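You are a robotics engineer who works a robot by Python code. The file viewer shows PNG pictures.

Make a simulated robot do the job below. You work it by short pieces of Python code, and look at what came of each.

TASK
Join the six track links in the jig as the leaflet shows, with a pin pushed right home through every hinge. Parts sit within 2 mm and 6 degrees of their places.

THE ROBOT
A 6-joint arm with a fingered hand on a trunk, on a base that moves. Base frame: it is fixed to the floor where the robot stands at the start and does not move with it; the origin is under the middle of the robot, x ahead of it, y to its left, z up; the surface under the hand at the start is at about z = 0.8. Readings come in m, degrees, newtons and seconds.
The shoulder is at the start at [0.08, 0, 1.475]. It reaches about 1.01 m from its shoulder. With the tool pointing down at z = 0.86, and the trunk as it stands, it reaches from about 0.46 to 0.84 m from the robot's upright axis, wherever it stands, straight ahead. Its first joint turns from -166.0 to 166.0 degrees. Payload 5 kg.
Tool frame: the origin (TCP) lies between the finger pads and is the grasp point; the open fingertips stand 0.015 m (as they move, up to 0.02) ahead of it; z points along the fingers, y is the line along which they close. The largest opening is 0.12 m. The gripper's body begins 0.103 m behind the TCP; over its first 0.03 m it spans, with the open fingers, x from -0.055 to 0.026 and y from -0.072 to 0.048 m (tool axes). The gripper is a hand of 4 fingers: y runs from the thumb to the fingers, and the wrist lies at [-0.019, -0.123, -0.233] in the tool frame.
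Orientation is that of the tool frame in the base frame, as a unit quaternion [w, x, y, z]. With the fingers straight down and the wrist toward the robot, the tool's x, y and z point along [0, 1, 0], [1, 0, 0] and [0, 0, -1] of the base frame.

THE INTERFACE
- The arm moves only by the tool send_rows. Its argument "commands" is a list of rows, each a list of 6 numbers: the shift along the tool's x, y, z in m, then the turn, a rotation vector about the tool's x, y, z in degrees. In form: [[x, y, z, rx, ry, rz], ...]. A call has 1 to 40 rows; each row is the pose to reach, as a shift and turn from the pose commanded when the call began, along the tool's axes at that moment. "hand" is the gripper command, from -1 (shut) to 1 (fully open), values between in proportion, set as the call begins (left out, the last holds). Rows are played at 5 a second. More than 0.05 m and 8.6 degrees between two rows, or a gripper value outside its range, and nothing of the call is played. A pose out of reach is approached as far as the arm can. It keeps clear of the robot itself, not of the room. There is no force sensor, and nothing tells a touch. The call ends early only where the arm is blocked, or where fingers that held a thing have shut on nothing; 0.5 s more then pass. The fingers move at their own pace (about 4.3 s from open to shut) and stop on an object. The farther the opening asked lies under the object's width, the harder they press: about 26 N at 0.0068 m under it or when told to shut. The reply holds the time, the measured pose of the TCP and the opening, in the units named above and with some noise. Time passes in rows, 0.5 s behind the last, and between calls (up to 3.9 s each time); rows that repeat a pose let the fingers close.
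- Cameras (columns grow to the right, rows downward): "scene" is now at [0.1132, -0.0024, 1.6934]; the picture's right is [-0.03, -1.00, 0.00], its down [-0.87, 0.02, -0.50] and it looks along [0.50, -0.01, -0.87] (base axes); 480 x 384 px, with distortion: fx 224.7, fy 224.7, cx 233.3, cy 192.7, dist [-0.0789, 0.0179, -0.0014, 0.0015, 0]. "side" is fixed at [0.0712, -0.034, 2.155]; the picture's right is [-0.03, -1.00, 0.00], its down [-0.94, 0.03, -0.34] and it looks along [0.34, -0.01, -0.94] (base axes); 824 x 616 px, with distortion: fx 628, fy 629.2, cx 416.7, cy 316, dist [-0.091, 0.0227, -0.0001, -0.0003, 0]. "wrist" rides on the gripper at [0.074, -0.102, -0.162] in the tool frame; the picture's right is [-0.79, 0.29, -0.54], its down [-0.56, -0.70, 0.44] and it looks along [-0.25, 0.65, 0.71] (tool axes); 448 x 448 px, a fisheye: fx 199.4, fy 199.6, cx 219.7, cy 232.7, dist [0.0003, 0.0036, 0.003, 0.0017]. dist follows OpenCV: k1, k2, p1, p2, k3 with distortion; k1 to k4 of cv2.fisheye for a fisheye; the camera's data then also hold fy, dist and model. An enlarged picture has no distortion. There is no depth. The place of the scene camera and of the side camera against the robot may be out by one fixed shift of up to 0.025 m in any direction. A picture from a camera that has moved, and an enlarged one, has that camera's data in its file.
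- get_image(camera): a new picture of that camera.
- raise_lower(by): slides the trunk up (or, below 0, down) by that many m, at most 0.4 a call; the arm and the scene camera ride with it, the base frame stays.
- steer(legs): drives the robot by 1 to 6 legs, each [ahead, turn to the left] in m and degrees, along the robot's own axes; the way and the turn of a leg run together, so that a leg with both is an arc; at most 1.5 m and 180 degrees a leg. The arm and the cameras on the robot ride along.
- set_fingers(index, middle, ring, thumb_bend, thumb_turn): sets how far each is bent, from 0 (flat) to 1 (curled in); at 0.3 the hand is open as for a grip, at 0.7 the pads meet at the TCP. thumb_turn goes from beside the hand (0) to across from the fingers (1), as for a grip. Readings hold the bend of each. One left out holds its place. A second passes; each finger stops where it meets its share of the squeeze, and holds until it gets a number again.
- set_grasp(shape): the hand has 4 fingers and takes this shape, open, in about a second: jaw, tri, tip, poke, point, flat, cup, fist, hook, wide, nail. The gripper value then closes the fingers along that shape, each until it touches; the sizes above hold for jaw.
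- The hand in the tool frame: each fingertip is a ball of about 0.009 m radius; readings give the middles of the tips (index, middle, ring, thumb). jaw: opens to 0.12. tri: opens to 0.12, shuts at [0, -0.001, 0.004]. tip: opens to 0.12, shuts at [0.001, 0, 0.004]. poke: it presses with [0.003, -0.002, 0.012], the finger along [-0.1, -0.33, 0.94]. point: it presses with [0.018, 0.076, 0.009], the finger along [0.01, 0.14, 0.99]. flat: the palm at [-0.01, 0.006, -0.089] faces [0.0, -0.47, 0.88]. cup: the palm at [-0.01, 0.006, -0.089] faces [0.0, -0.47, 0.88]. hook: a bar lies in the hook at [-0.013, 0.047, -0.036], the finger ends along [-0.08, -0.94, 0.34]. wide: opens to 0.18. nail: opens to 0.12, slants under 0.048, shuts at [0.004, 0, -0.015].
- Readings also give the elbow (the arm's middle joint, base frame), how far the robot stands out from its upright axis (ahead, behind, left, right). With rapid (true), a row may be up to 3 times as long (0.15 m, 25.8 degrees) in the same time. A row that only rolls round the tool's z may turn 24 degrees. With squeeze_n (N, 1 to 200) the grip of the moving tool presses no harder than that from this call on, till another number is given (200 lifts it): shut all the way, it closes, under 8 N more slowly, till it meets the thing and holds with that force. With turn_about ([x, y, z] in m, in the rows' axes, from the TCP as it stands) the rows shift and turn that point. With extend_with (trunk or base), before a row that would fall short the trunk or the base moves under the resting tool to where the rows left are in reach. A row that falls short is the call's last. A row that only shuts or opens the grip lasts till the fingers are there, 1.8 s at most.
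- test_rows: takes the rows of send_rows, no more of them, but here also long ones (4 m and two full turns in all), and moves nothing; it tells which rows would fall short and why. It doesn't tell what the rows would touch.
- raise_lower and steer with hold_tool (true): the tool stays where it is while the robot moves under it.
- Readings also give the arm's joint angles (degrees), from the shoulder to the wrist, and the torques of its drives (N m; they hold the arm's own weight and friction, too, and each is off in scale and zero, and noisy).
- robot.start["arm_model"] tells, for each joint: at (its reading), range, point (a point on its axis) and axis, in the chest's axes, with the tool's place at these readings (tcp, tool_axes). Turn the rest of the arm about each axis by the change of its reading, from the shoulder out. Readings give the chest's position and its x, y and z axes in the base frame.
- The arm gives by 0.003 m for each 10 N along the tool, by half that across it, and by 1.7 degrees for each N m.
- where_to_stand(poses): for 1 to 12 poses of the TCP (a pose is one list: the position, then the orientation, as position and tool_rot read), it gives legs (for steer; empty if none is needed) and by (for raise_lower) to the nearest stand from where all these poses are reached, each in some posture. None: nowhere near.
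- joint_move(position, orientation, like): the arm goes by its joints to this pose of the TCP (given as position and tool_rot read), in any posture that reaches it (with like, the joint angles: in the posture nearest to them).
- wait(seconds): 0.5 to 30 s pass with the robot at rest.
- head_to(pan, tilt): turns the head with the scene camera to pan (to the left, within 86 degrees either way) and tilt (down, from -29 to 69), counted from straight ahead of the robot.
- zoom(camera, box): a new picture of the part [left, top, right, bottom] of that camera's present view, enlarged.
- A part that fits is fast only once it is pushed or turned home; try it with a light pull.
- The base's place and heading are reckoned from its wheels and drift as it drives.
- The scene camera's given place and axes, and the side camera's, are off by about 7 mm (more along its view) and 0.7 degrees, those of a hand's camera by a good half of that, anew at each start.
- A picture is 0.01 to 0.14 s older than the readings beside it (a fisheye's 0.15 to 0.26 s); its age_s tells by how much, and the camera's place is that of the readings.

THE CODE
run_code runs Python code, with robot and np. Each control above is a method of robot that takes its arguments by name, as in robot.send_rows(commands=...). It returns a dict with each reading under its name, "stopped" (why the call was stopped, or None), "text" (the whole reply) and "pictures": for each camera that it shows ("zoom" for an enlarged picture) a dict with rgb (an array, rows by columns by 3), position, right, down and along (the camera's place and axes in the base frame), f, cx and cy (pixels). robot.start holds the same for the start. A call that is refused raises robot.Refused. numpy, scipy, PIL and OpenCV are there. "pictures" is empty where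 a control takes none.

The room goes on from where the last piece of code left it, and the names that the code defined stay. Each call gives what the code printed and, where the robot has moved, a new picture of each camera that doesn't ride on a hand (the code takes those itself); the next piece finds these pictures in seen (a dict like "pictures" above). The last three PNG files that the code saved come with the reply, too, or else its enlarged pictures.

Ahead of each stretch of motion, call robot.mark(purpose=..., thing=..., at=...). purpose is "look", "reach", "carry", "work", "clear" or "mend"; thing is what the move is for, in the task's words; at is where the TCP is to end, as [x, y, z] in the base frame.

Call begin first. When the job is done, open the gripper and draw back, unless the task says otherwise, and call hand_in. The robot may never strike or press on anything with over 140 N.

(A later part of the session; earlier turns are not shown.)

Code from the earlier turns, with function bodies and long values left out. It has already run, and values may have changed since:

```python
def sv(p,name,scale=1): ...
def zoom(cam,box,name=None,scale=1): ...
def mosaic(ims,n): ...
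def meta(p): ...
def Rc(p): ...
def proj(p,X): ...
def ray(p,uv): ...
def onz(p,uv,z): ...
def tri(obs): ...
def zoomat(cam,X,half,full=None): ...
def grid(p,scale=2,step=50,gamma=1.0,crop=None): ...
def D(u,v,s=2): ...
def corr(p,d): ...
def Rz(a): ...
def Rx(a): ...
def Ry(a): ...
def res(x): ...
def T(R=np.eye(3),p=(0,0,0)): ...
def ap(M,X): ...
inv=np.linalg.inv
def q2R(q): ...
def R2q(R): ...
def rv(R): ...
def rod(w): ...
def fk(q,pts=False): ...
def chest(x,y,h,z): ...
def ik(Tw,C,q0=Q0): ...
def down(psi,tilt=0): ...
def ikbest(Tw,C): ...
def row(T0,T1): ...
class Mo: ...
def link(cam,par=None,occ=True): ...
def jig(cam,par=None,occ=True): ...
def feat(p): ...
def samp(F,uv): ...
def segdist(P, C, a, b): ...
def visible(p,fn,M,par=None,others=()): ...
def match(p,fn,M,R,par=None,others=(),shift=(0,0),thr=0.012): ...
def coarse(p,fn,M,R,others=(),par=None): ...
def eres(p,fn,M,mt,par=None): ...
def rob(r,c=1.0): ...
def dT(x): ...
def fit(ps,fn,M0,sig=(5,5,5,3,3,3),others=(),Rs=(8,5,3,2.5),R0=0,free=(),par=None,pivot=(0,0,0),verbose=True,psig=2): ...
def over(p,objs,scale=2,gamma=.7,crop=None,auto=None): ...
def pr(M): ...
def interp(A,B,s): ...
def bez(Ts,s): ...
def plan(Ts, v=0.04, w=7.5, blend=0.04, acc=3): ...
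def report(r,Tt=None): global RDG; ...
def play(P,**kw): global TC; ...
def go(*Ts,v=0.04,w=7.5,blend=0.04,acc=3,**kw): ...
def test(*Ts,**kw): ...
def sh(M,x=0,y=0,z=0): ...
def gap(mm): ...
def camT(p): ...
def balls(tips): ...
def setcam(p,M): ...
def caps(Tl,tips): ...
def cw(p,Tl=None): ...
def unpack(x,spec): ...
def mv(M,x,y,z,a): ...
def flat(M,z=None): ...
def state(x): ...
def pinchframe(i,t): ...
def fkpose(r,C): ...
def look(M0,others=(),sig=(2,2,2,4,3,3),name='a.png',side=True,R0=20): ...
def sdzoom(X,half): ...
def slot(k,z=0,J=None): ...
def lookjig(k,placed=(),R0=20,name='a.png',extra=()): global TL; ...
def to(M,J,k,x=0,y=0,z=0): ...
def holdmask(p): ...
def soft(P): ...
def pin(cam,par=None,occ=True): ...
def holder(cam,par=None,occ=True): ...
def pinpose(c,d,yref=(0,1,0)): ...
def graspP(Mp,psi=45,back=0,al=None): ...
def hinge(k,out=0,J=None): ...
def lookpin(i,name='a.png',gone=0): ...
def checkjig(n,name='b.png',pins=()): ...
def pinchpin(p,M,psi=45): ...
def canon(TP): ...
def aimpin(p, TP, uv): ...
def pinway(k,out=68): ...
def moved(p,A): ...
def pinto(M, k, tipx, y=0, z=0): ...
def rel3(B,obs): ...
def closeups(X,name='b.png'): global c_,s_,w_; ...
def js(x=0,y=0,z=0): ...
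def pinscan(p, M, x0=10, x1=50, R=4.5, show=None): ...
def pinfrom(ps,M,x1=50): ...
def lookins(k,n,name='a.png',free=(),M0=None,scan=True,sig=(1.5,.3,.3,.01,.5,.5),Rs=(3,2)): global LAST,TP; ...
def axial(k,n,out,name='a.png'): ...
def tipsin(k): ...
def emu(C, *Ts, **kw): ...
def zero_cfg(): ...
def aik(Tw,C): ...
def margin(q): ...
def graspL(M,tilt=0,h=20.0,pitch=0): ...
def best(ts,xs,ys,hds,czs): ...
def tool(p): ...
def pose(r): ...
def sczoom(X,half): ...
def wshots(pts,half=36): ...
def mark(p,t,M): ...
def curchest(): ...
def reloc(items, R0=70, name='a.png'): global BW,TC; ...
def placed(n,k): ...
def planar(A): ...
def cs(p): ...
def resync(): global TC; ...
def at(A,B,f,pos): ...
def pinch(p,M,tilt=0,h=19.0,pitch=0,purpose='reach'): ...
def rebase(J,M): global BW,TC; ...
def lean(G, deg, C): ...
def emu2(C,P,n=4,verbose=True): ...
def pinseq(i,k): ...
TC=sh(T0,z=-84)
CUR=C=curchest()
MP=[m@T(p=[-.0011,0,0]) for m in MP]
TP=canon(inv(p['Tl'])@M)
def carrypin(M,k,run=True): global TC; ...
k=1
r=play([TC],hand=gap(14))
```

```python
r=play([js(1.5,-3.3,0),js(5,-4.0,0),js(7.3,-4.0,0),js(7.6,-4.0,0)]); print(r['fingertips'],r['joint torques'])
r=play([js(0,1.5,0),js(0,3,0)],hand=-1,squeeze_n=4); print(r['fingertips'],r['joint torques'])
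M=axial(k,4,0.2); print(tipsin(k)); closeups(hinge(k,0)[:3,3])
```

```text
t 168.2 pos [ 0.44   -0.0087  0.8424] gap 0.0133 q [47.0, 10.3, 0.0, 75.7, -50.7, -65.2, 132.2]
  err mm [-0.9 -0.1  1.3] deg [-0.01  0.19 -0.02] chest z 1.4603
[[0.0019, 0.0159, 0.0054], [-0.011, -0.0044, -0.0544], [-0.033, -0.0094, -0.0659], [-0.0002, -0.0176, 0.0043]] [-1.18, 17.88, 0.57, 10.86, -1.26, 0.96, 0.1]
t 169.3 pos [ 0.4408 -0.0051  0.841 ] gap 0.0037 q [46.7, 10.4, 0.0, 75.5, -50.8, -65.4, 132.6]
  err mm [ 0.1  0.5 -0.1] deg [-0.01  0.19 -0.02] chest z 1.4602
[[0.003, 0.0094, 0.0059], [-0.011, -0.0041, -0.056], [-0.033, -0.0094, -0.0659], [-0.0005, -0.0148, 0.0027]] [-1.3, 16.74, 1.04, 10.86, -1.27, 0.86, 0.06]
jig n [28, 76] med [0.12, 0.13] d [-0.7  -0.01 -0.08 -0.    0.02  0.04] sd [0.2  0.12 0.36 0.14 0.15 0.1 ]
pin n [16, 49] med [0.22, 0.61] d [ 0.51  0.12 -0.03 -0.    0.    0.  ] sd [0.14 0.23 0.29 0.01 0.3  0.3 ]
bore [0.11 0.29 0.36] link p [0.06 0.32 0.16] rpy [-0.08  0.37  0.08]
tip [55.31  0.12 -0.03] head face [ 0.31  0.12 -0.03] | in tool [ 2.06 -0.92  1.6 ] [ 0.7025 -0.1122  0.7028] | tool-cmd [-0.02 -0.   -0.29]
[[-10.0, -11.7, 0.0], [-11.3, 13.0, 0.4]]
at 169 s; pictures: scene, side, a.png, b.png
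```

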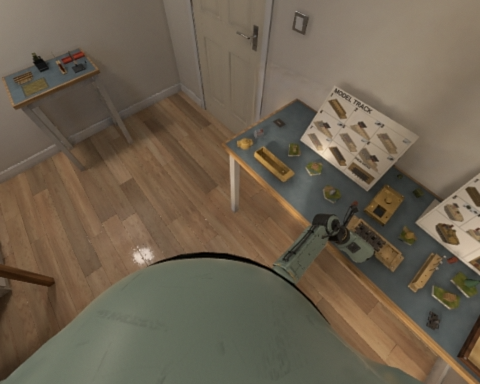

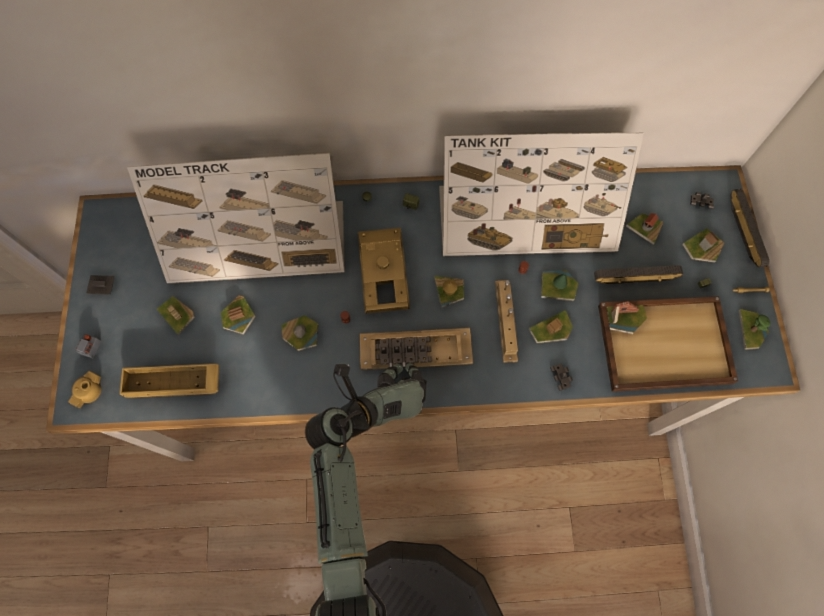

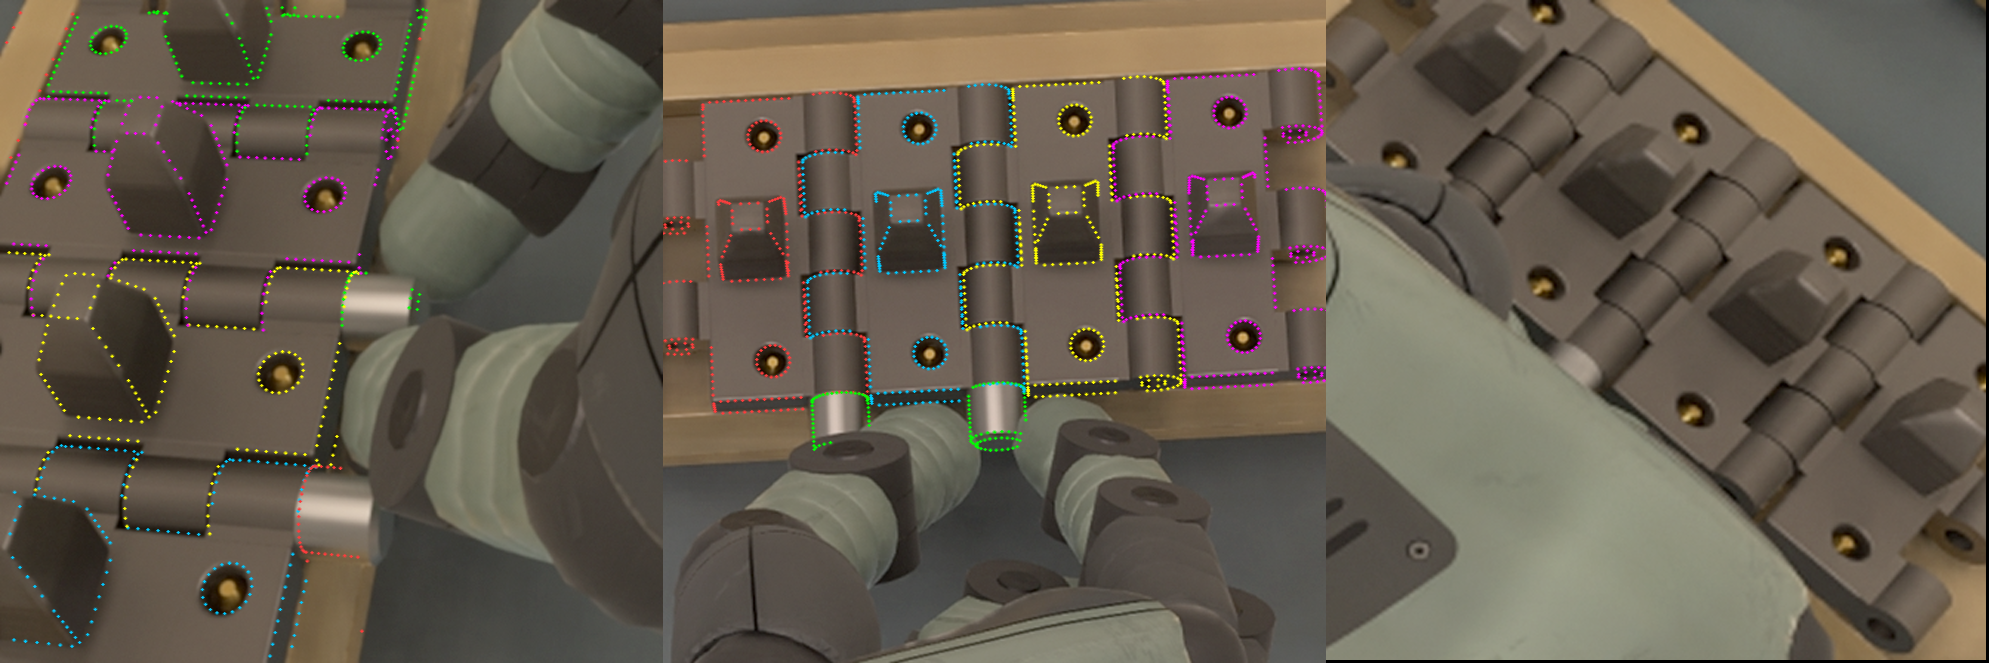

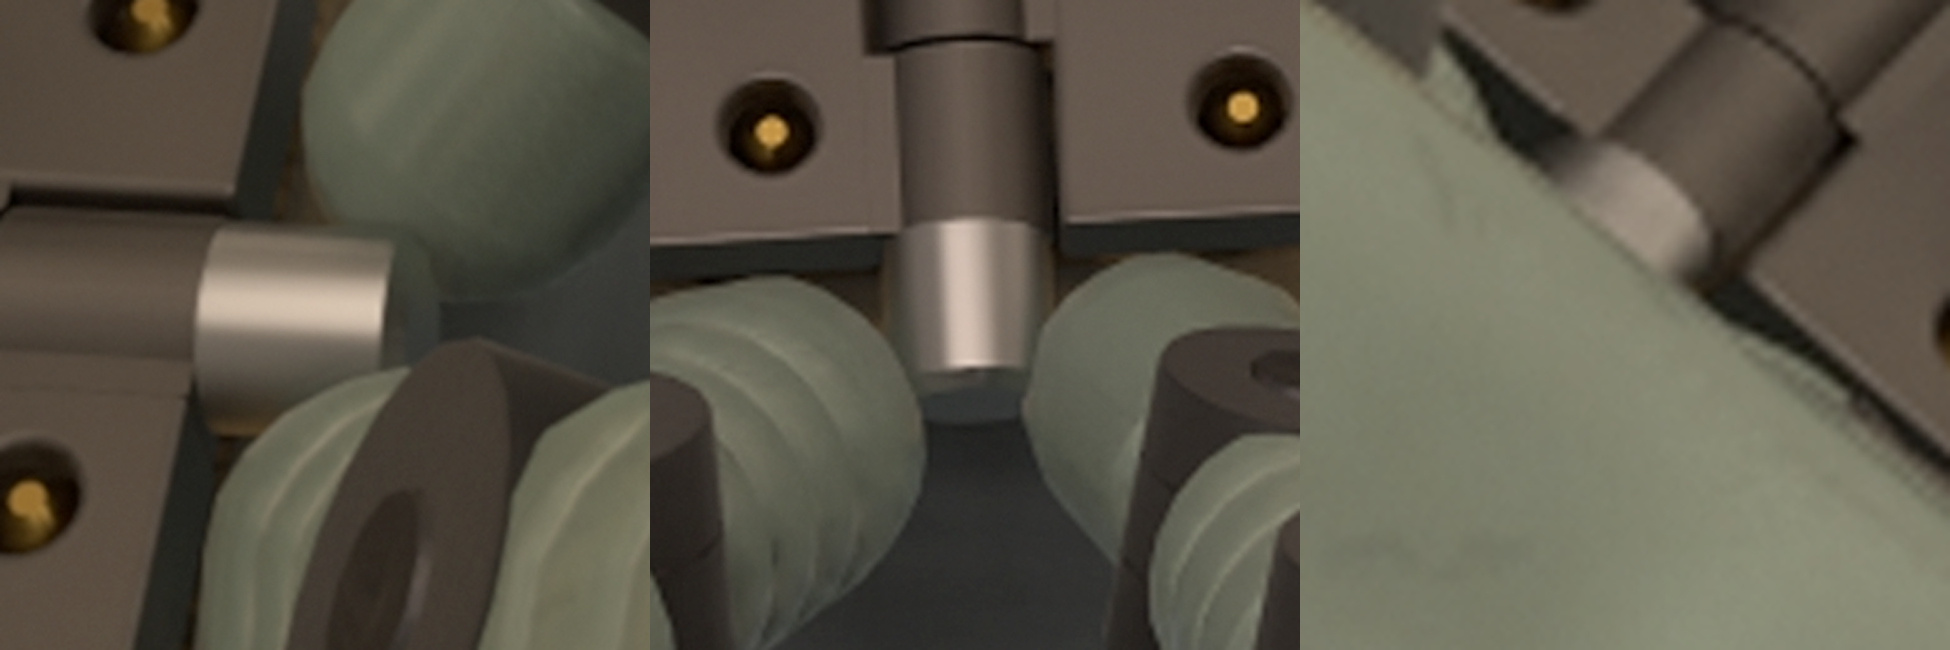

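```python
r=play([js(-1.5),js(-3.5),js(-4)]); print(r['fingertips'],r['joint torques'])
M=axial(k,4,0.5); print(tipsin(k)); closeups(hinge(k,0)[:3,3])
```

```text
t 170.2 pos [ 0.4359 -0.0058  0.8415] gap 0.0030 q [46.6, 9.9, 0.0, 76.1, -50.8, -65.6, 132.6]
  err mm [-0.8  0.   0.4] deg [-0.01  0.19 -0.02] chest z 1.4602
[[0.0028, 0.0074, 0.0055], [-0.0109, -0.0041, -0.0637], [-0.0327, -0.0065, -0.0731], [-0.0008, -0.0121, 0.0026]] [-1.26, 18.28, 0.88, 10.3, -1.58, 0.91, 0.07]
jig n [41, 93] med [0.25, 0.24] d [-0.28 -1.19  0.32 -0.03  0.04  0.14] sd [0.19 0.12 0.34 0.14 0.14 0.1 ]
pin n [12, 40] med [0.46, 1.0] d [ 0.92  0.12 -0.02 -0.   -0.   -0.  ] sd [0.18 0.23 0.29 0.01 0.3  0.3 ]
bore [0.05 0.4  0.1 ] link p [ 0.21  0.04 -0.02] rpy [-0.25  0.13 -0.71]
tip [55.42  0.12 -0.02] head face [ 0.42  0.12 -0.02] | in tool [ 2.06 -0.92  1.6 ] [ 0.7025 -0.1122  0.7028] | tool-cmd [ 0.61  0.77 -1.04]
[[-13.5, -8.9, -0.5], [-15.3, 11.1, -0.5]]
at 170 s; pictures: scene, side, a.png, b.png
```

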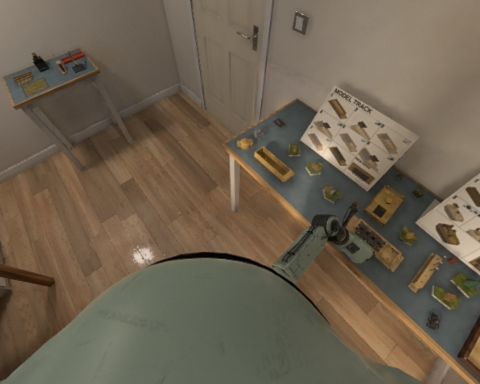

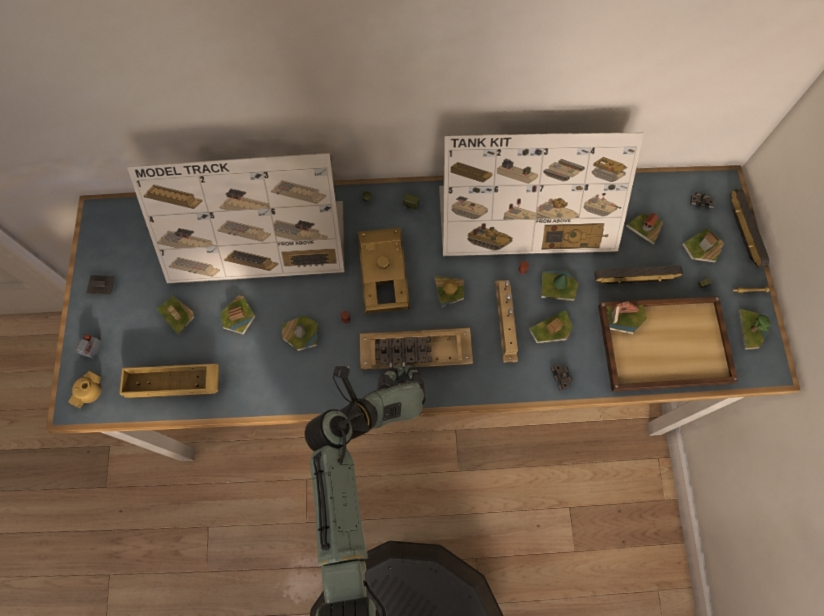

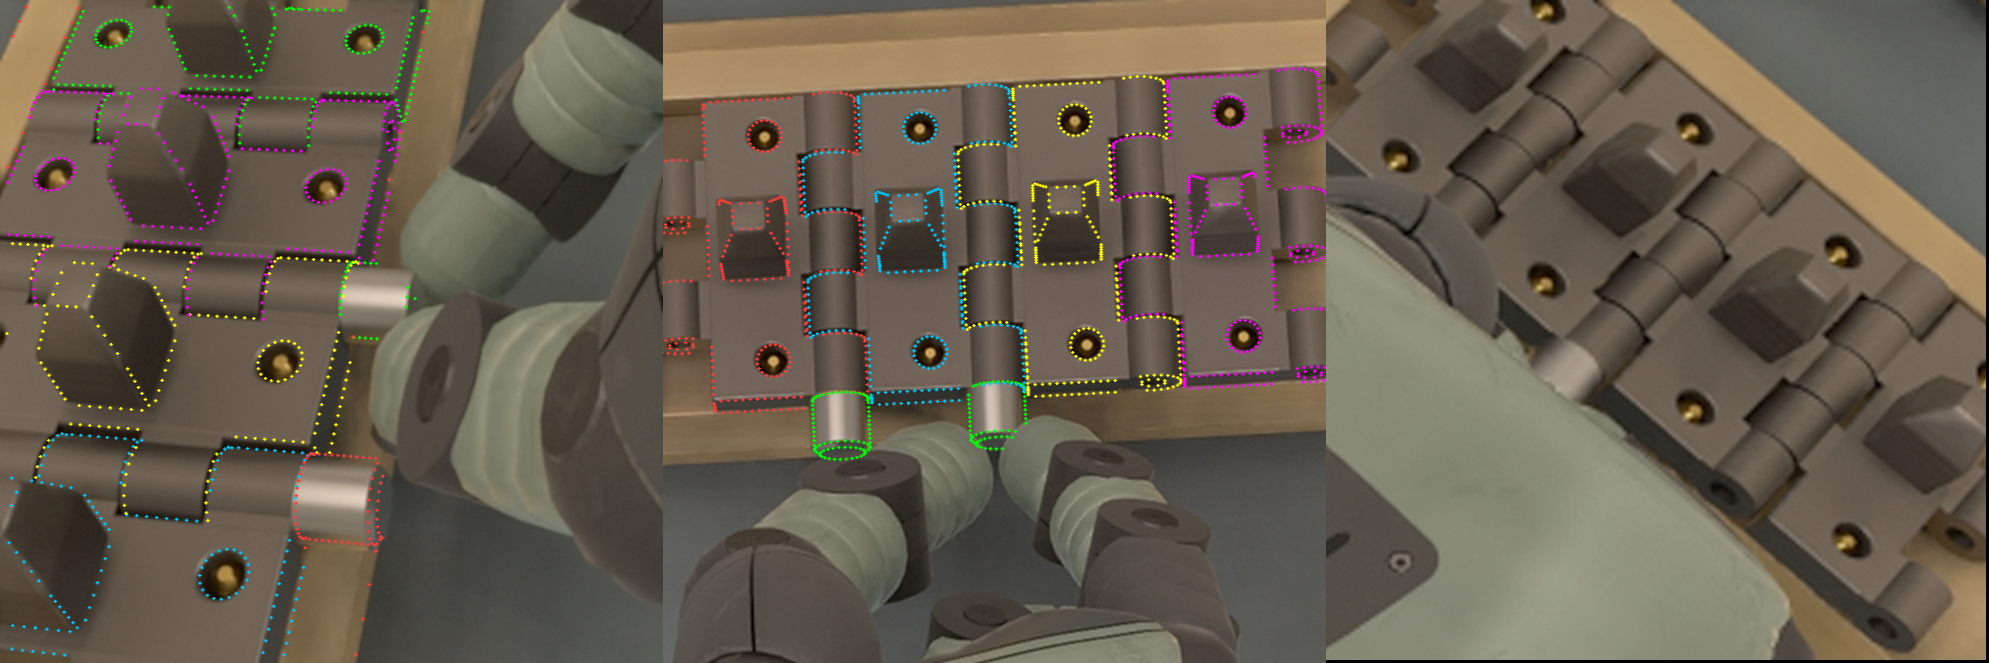

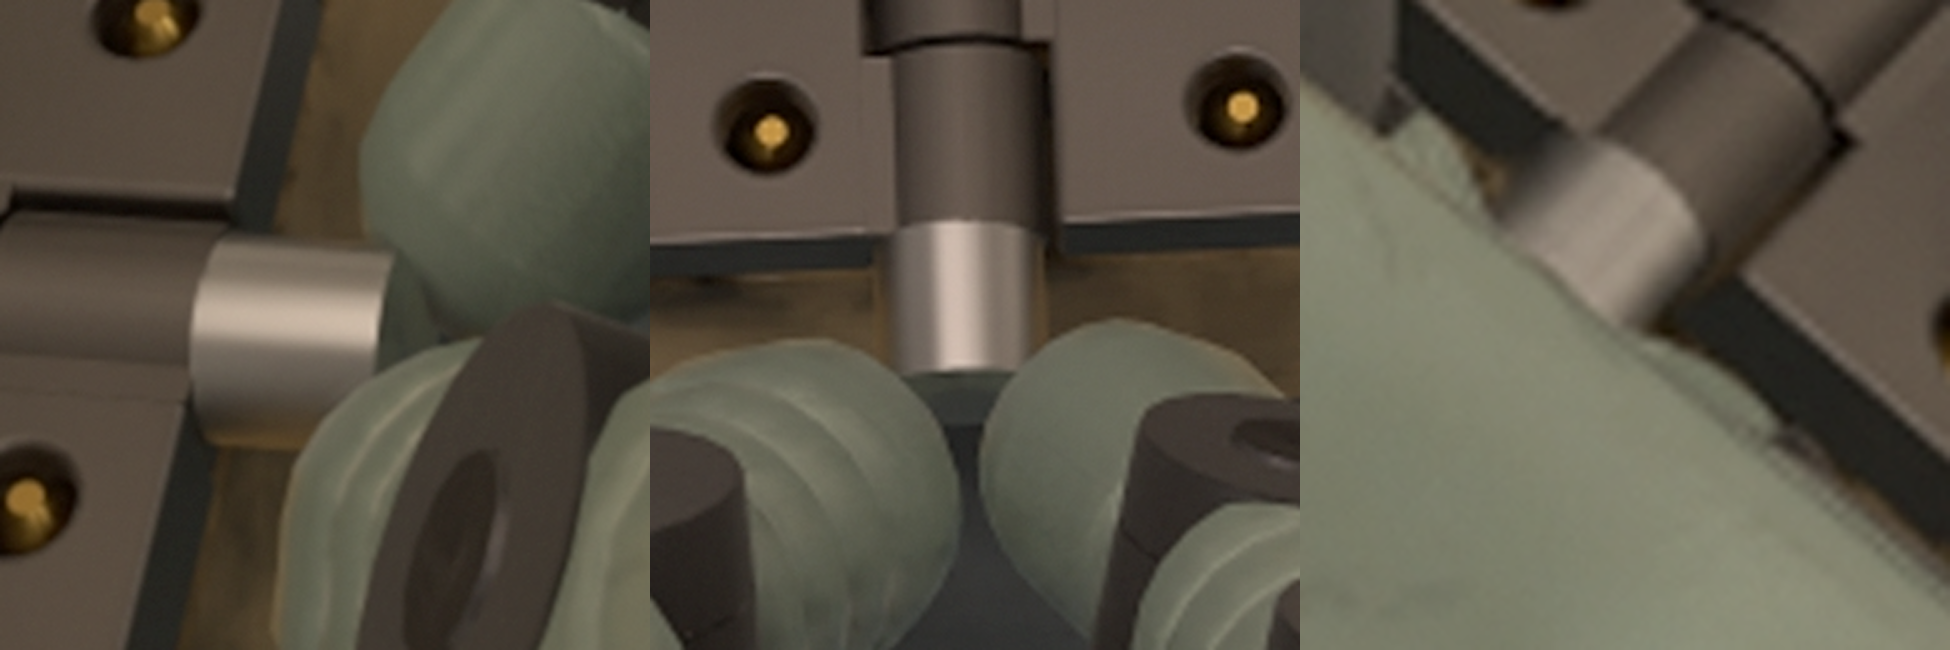

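```python
def fetchpin(i,run=True):
    G1=sh(graspP(MP[i],back=35),z=35); G2=graspP(MP[i],back=8)
    B=js(-22,0,3)
    m2=interp(B,G1,.1); m2[:3,3]=B[:3,3]+[-.006,-.012,.05]
    m1=interp(B,G1,.62); m1[:3,3]=[.465,.65*G1[1,3]+.35*B[1,3],.935]
    P0=[js(-5),js(-13,0,1)]
    P=soft(plan([P0[-1],B,m2,m1,G1,G2],blend=.05,acc=2))
    print(len(P),[round(margin(aik(p,C))) for p in P]); print([(p[:3,3]*1000).round().astype(int).tolist() for p in P[::2]])
    t=robot.test_rows(commands=[row(TC,p) for p in P0+P])['text'].split('\n')[0]; print(t); assert t.startswith('every')
    if run:
        mark('clear','pin',P0[-1]); play(P0)
        mark('reach','pin',graspP(MP[i])); play(P,hand=gap(26),squeeze_n=12)
fetchpin(2)
p,M,H=lookpin(2)
checkjig(4,'b.png',[0,1])
```

```text
23 [9, 7, 6, 6, 5, 5, 5, 5, 6, 6, 7, 9, 10, 12, 14, 17, 19, 22, 25, 22, 16, 12, 12]
[[414, -30, 853], [412, -46, 893], [421, -69, 903], [432, -94, 911], [443, -119, 919], [454, -143, 927], [467, -167, 933], [485, -188, 933], [505, -208, 931], [524, -227, 928], [548, -252, 892], [553, -256, 874]]
every row is in reach
t 171.1 pos [ 0.424  -0.0051  0.8435] gap 0.0002 q [46.3, 7.8, 0.0, 79.0, -50.6, -66.2, 132.1]
  err mm [0.3 1.4 1.4] deg [-0.01  0.19 -0.02] chest z 1.4602
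t 176.2 pos [ 0.5616 -0.2307  0.8749] gap 0.0230 q [84.4, 33.6, 0.0, 43.9, 57.9, -33.8, -126.4]
  err mm [1.  0.3 1.1] deg [-0.21  0.16  0.03] chest z 1.4598
tool p [ 554.1  -254.56  872.96] rpy [171.23  47.74 127.67]
holder n [219, 202] med [0.18, 0.27] d [ 0.51  0.44 -1.77 -0.16 -0.16  0.  ] sd [0.24 0.09 0.13 0.1  0.06 0.05]
p [ 559.37 -260.51  831.74] rpy [-0.19 -0.17  1.44]
pin n [133] med [0.46] d [-0.52  0.08  0.03 -0.    0.01 -0.2 ] sd [0.13 0.11 0.28 0.01 0.66 0.31]
head in pinch frame [-0.4  -1.06  8.66] [0.7622 0.0019 0.6473]
link 1 p [0.12 0.29 0.  ] rpy [-0.07  0.13 -0.27]
link 2 p [ 0.11  0.15 -0.  ] rpy [ 0.05  0.1  -0.44]
link 3 p [ 0.07  0.11 -0.  ] rpy [-0.07  0.12 -0.45]
link 4 p [ 0.09 -0.15  0.  ] rpy [-0.08  0.12  0.52]
at 176 s; pictures: scene, side, a.png, b.png
```

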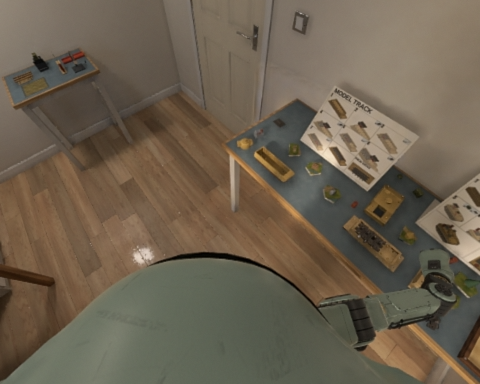

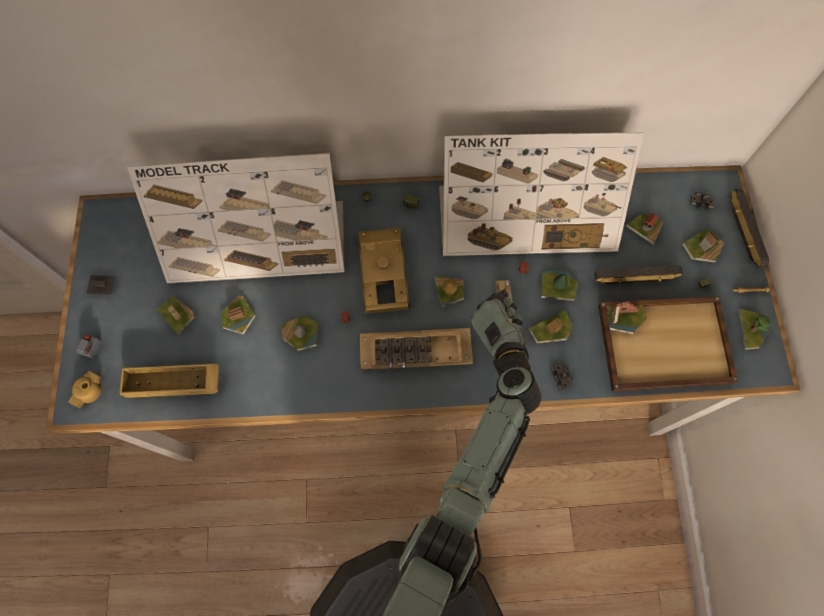

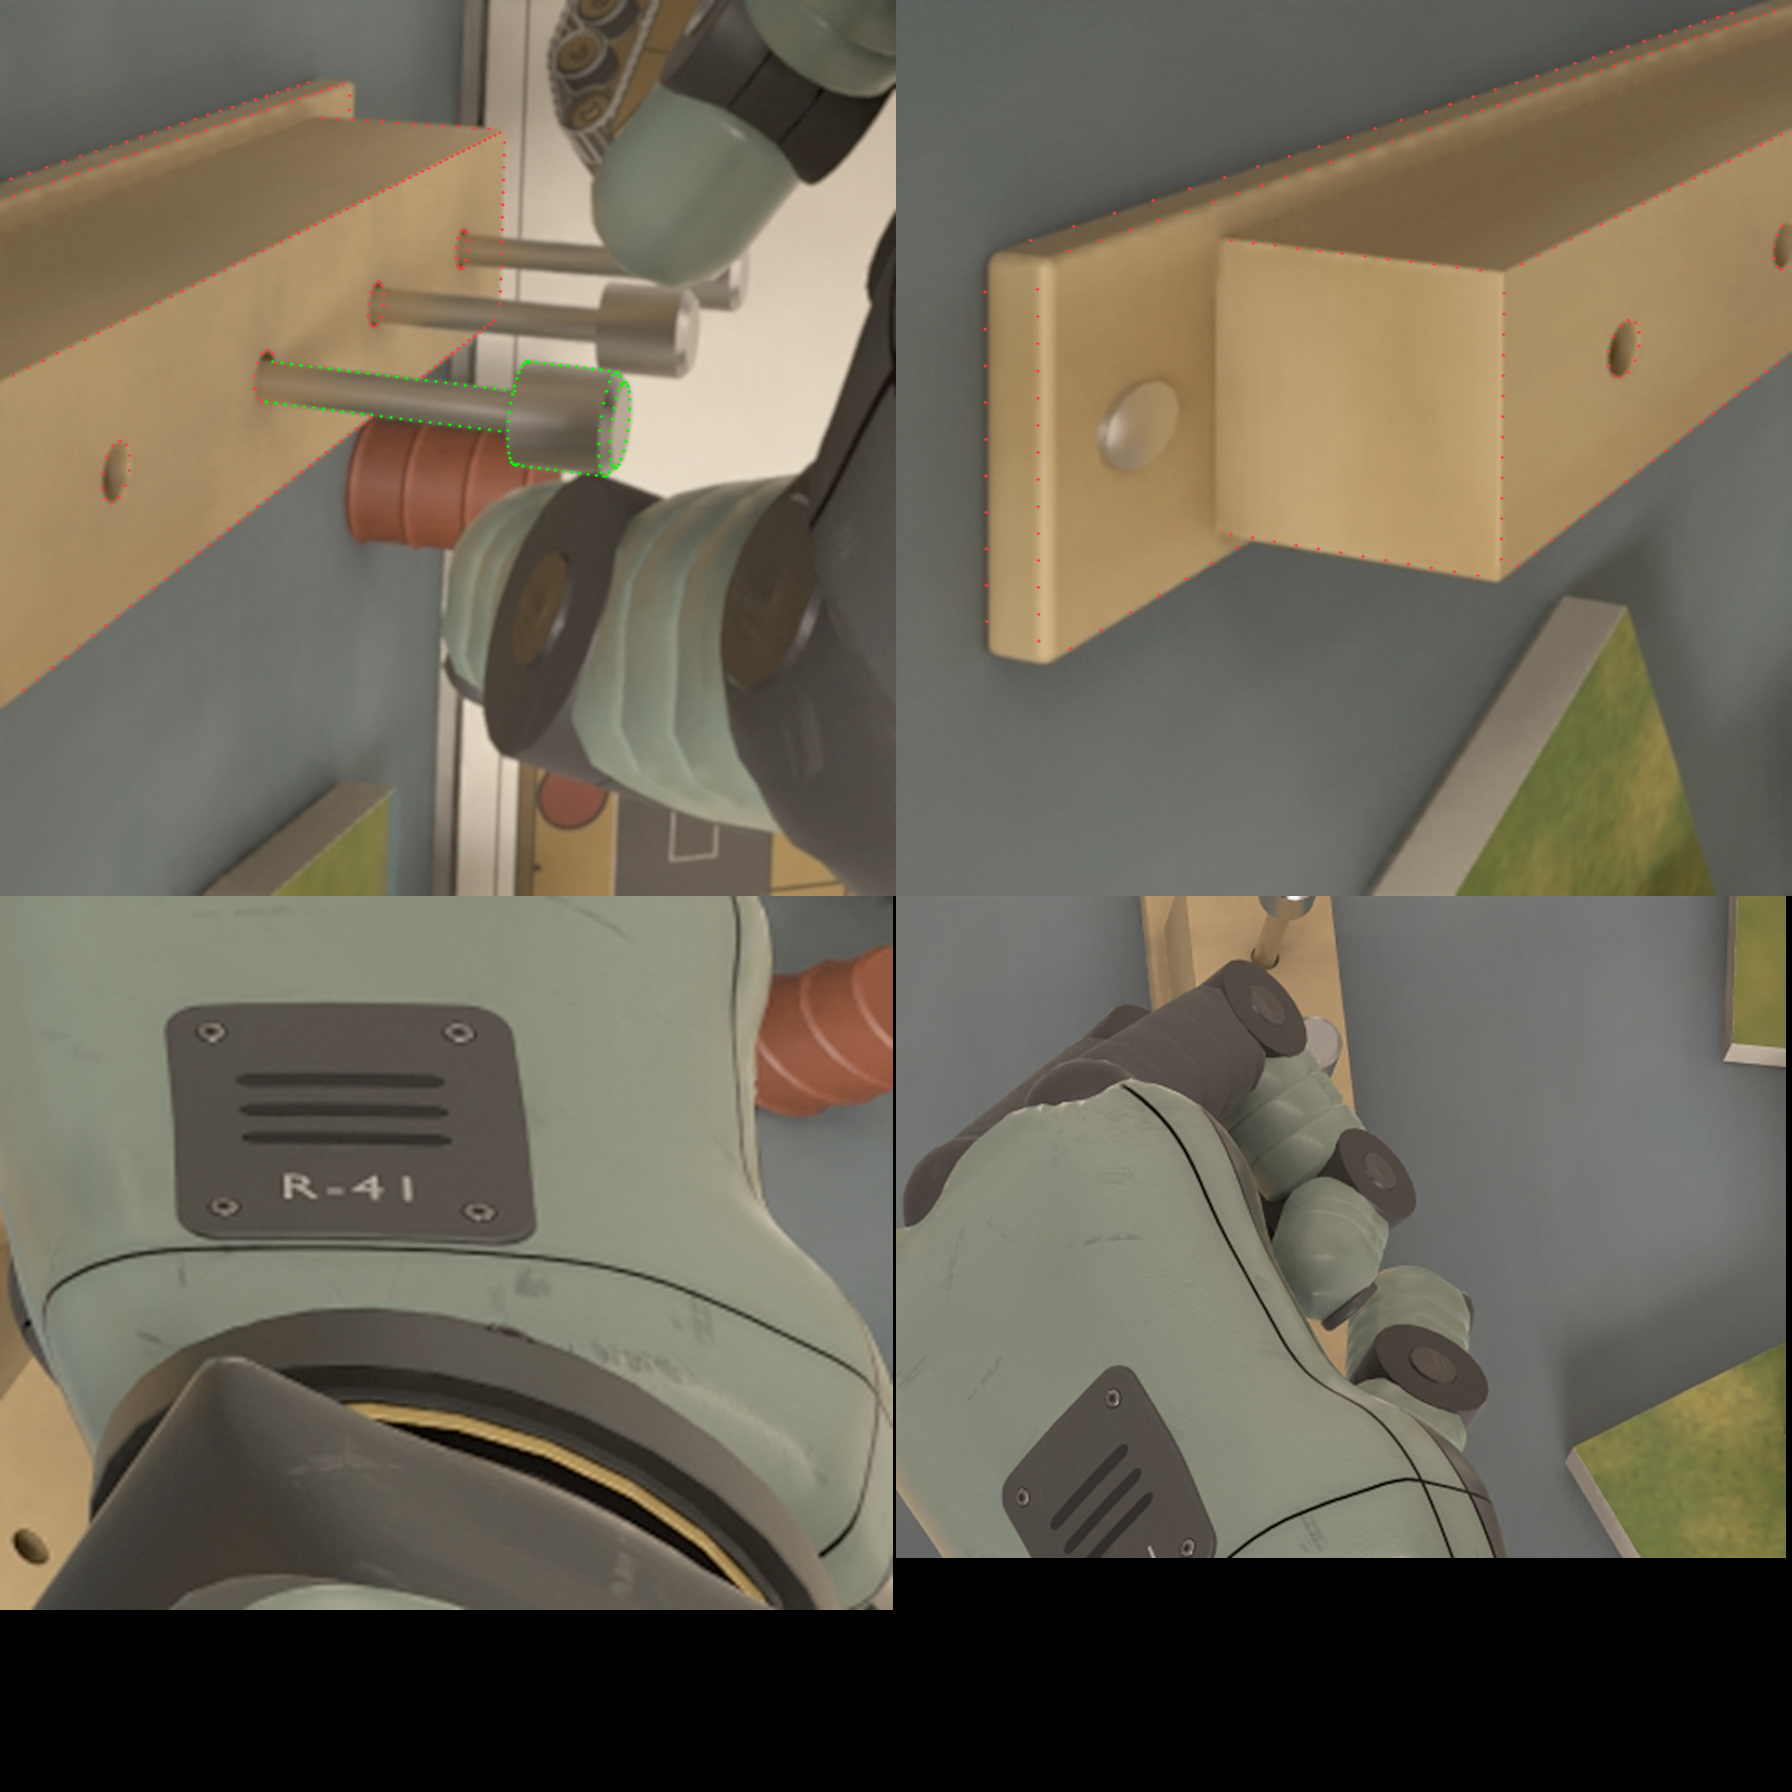

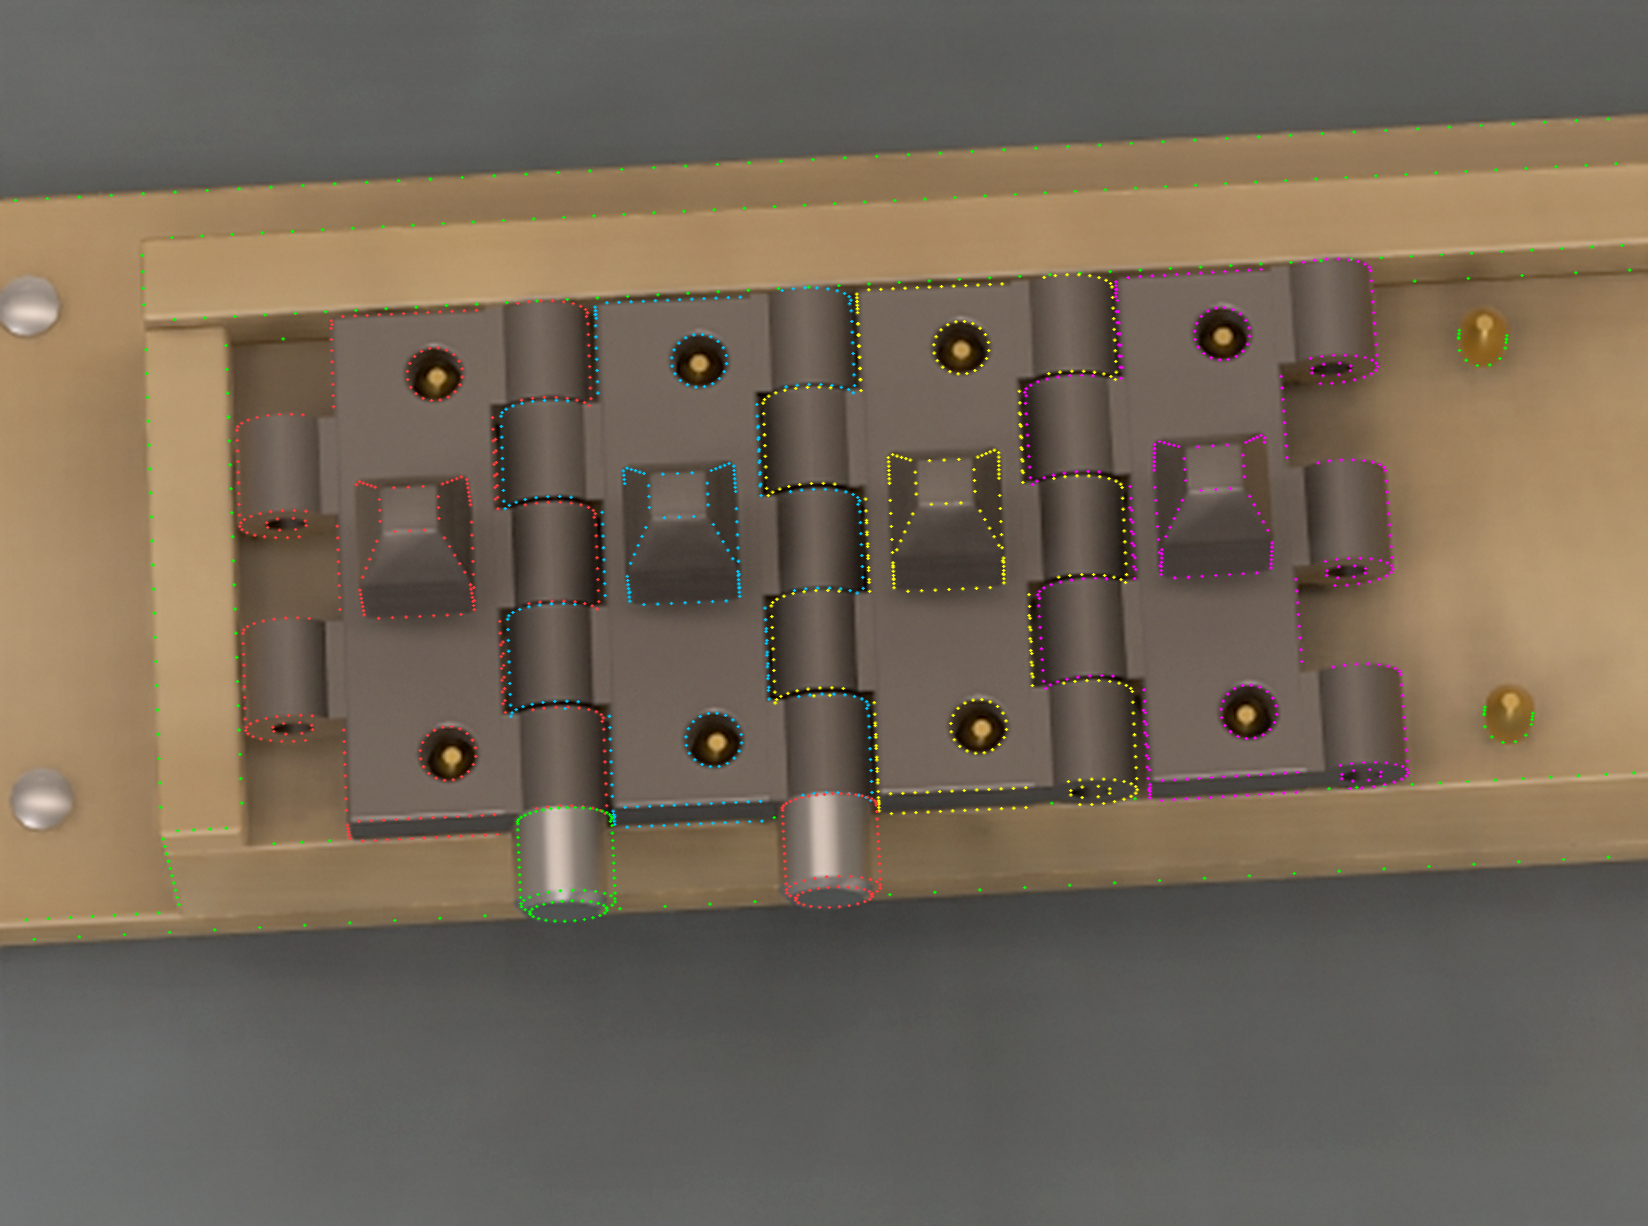

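```python
def grippin(i):
    global TP
    p,M,H=lookpin(i,name='c.png')
    w=cw(wshots([M[:3,3]+[0,0,-.01]],20)[0][0],p['Tl'])
    M=fit([p,w],pin,M,(.7,.5,.5,.01,1,1),others=[(holder,H)],Rs=(6,4,3,2),pivot=(35,0,0))
    import os; os.remove('c.png') if os.path.exists('c.png') else None
    sv(mosaic([over(w,[(pin,M)],2),over(w,[],2)],2),'b.png')
    TP=canon(inv(p['Tl'])@M); print(TP[:3,3]*1000,TP[:3,0]); return M
pinchpin(p,M)
M=grippin(2)
```

```text
t 177.1 pos [ 0.565  -0.236   0.8694] gap 0.0230 q [84.7, 35.5, 0.0, 39.0, 63.3, -32.5, -132.4]
  err mm [0.2 0.4 1.4] deg [-0.02 -0.21  0.06] chest z 1.4598
t 178.8 pos [ 0.5653 -0.2357  0.8691] gap 0.0032 q [84.7, 35.6, 0.0, 38.7, 63.5, -32.5, -132.6]
  err mm [0.5 0.7 1.1] deg [ 0.17 -0.18 -0.01] chest z 1.4598
[[0.0038, 0.0092, 0.0045], [-0.0109, -0.0046, -0.065], [-0.0327, -0.0069, -0.073], [-0.0005, -0.0138, 0.0031]] [0.68, 0.98, 0.99, 0.67, 1.0] [-0.27, 25.77, 0.9, 10.28, 1.11, 0.29, 0.09]
tool p [ 558.97 -259.54  868.01] rpy [170.3   48.06 127.14]
holder n [210, 191] med [0.23, 0.31] d [ 1.3   0.37 -0.48 -0.2  -0.09  0.17] sd [0.23 0.08 0.12 0.1  0.07 0.05]
p [ 560.16 -260.56  833.03] rpy [-0.23 -0.1   1.6 ]
pin n [55] med [0.24] d [-0.15 -0.05 -0.01  0.    0.06 -0.08] sd [0.22 0.16 0.29 0.01 0.68 0.41]
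head in pinch frame [-0.54 -0.54  0.05] [ 0.7682 -0.0085  0.6401]
pin n [56, 58] med [0.29, 0.4] d [-0.05 -0.03 -0.07 -0.   -0.01 -0.12] sd [0.24 0.15 0.47 0.01 0.93 0.39]
[ 0.6809 -1.0142  4.2765] [ 0.7612 -0.1048  0.6399]
at 179 s; pictures: scene, side, b.png
```

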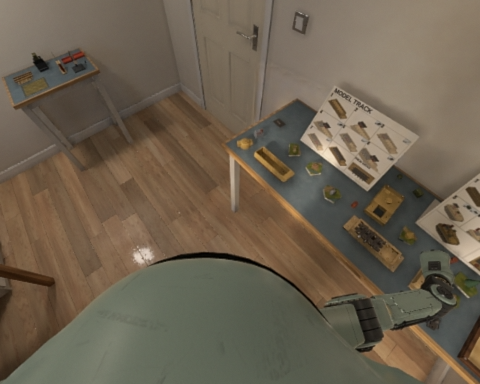

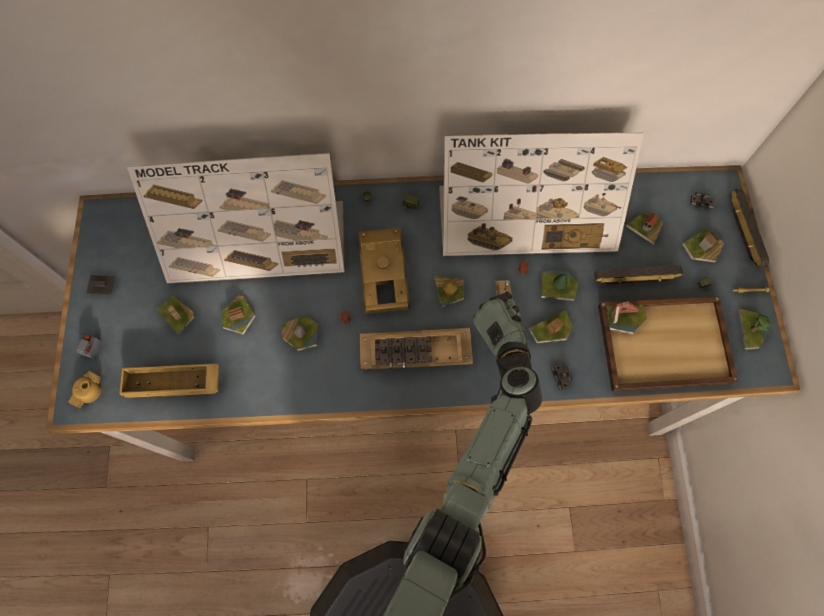

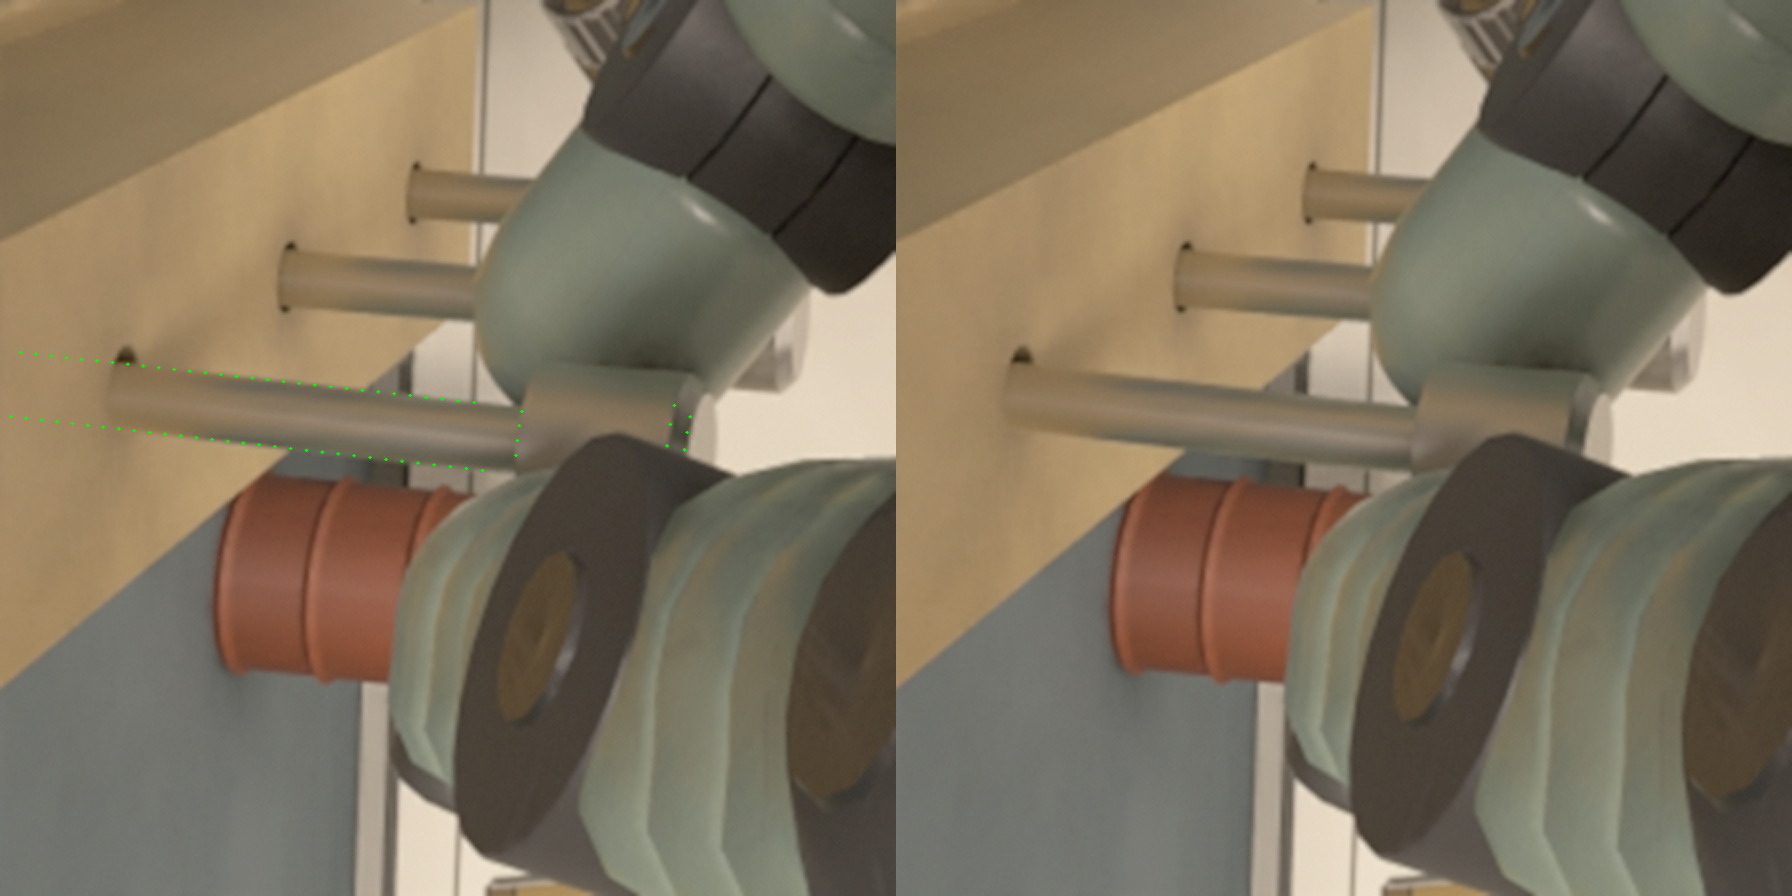

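```python
k=2
carrypin(M,k)
M=lookins(k,4); print(tipsin(k))
```

```text
tip [ 555. -259.  854.] cam [ 359. -208.  957.]
tip [ 538. -235.  862.] cam [ 345. -171.  962.]
tip [ 520. -209.  873.] cam [ 332. -128.  973.]
tip [ 503. -184.  886.] cam [324. -88. 989.]
tip [ 490. -159.  891.] cam [322. -51. 999.]
tip [ 481. -133.  887.] cam [ 325.  -17. 1004.]
tip [ 471. -111.  883.] cam [ 328.   11. 1011.]
tip [460. -91. 880.] cam [ 329.   32. 1019.]
tip [448. -74. 876.] cam [ 329.   46. 1028.]
tip [436. -59. 870.] cam [ 326.   53. 1034.]
tip [440. -54. 846.] cam [ 336.   50. 1019.]
27 [10, 11, 13, 15, 16, 18, 22, 24, 23, 20, 17, 14, 12, 10, 8, 7, 5, 4, 3, 3, 2, 2, 1, 1, 3, 4, 4]
every row is in reach
t 184.5 pos [ 0.3818 -0.0352  0.8424] gap 0.0035 q [50.4, 1.2, 0.0, 87.8, -47.6, -64.4, 124.0]
  err mm [1.1 0.9 1.3] deg [-0.38  0.15  0.12] chest z 1.4598
[[0.0038, 0.0092, 0.0045], [-0.011, -0.0027, -0.0687], [-0.0333, -0.0045, -0.0782], [0.0015, -0.0139, 0.0027]]
jig n [63, 88] med [0.54, 0.23] d [ 0.47 -0.31 -1.05  0.03  0.09 -0.05] sd [0.3  0.38 0.39 0.14 0.13 0.13]
pin n [95, 115] med [0.58, 0.36] d [ 0.09  0.5  -0.04  0.   -0.32 -0.03] sd [0.23 0.13 0.21 0.01 0.34 0.21]
bore [-0.14  0.33  0.58] link p [-0.07  0.13  0.41] rpy [ 0.08  0.39 -0.42]
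tip [-11.98   2.29   6.07] head face [-66.94   3.62   7.39] | in tool [ 4.58 -4.03 -0.32] [ 0.7477 -0.079   0.6593] | tool-cmd [0.7  0.8  1.47]
[[-70.8, -9.7, 3.2], [-71.3, 13.6, 3.3]]
at 185 s; pictures: scene, side, a.png
```

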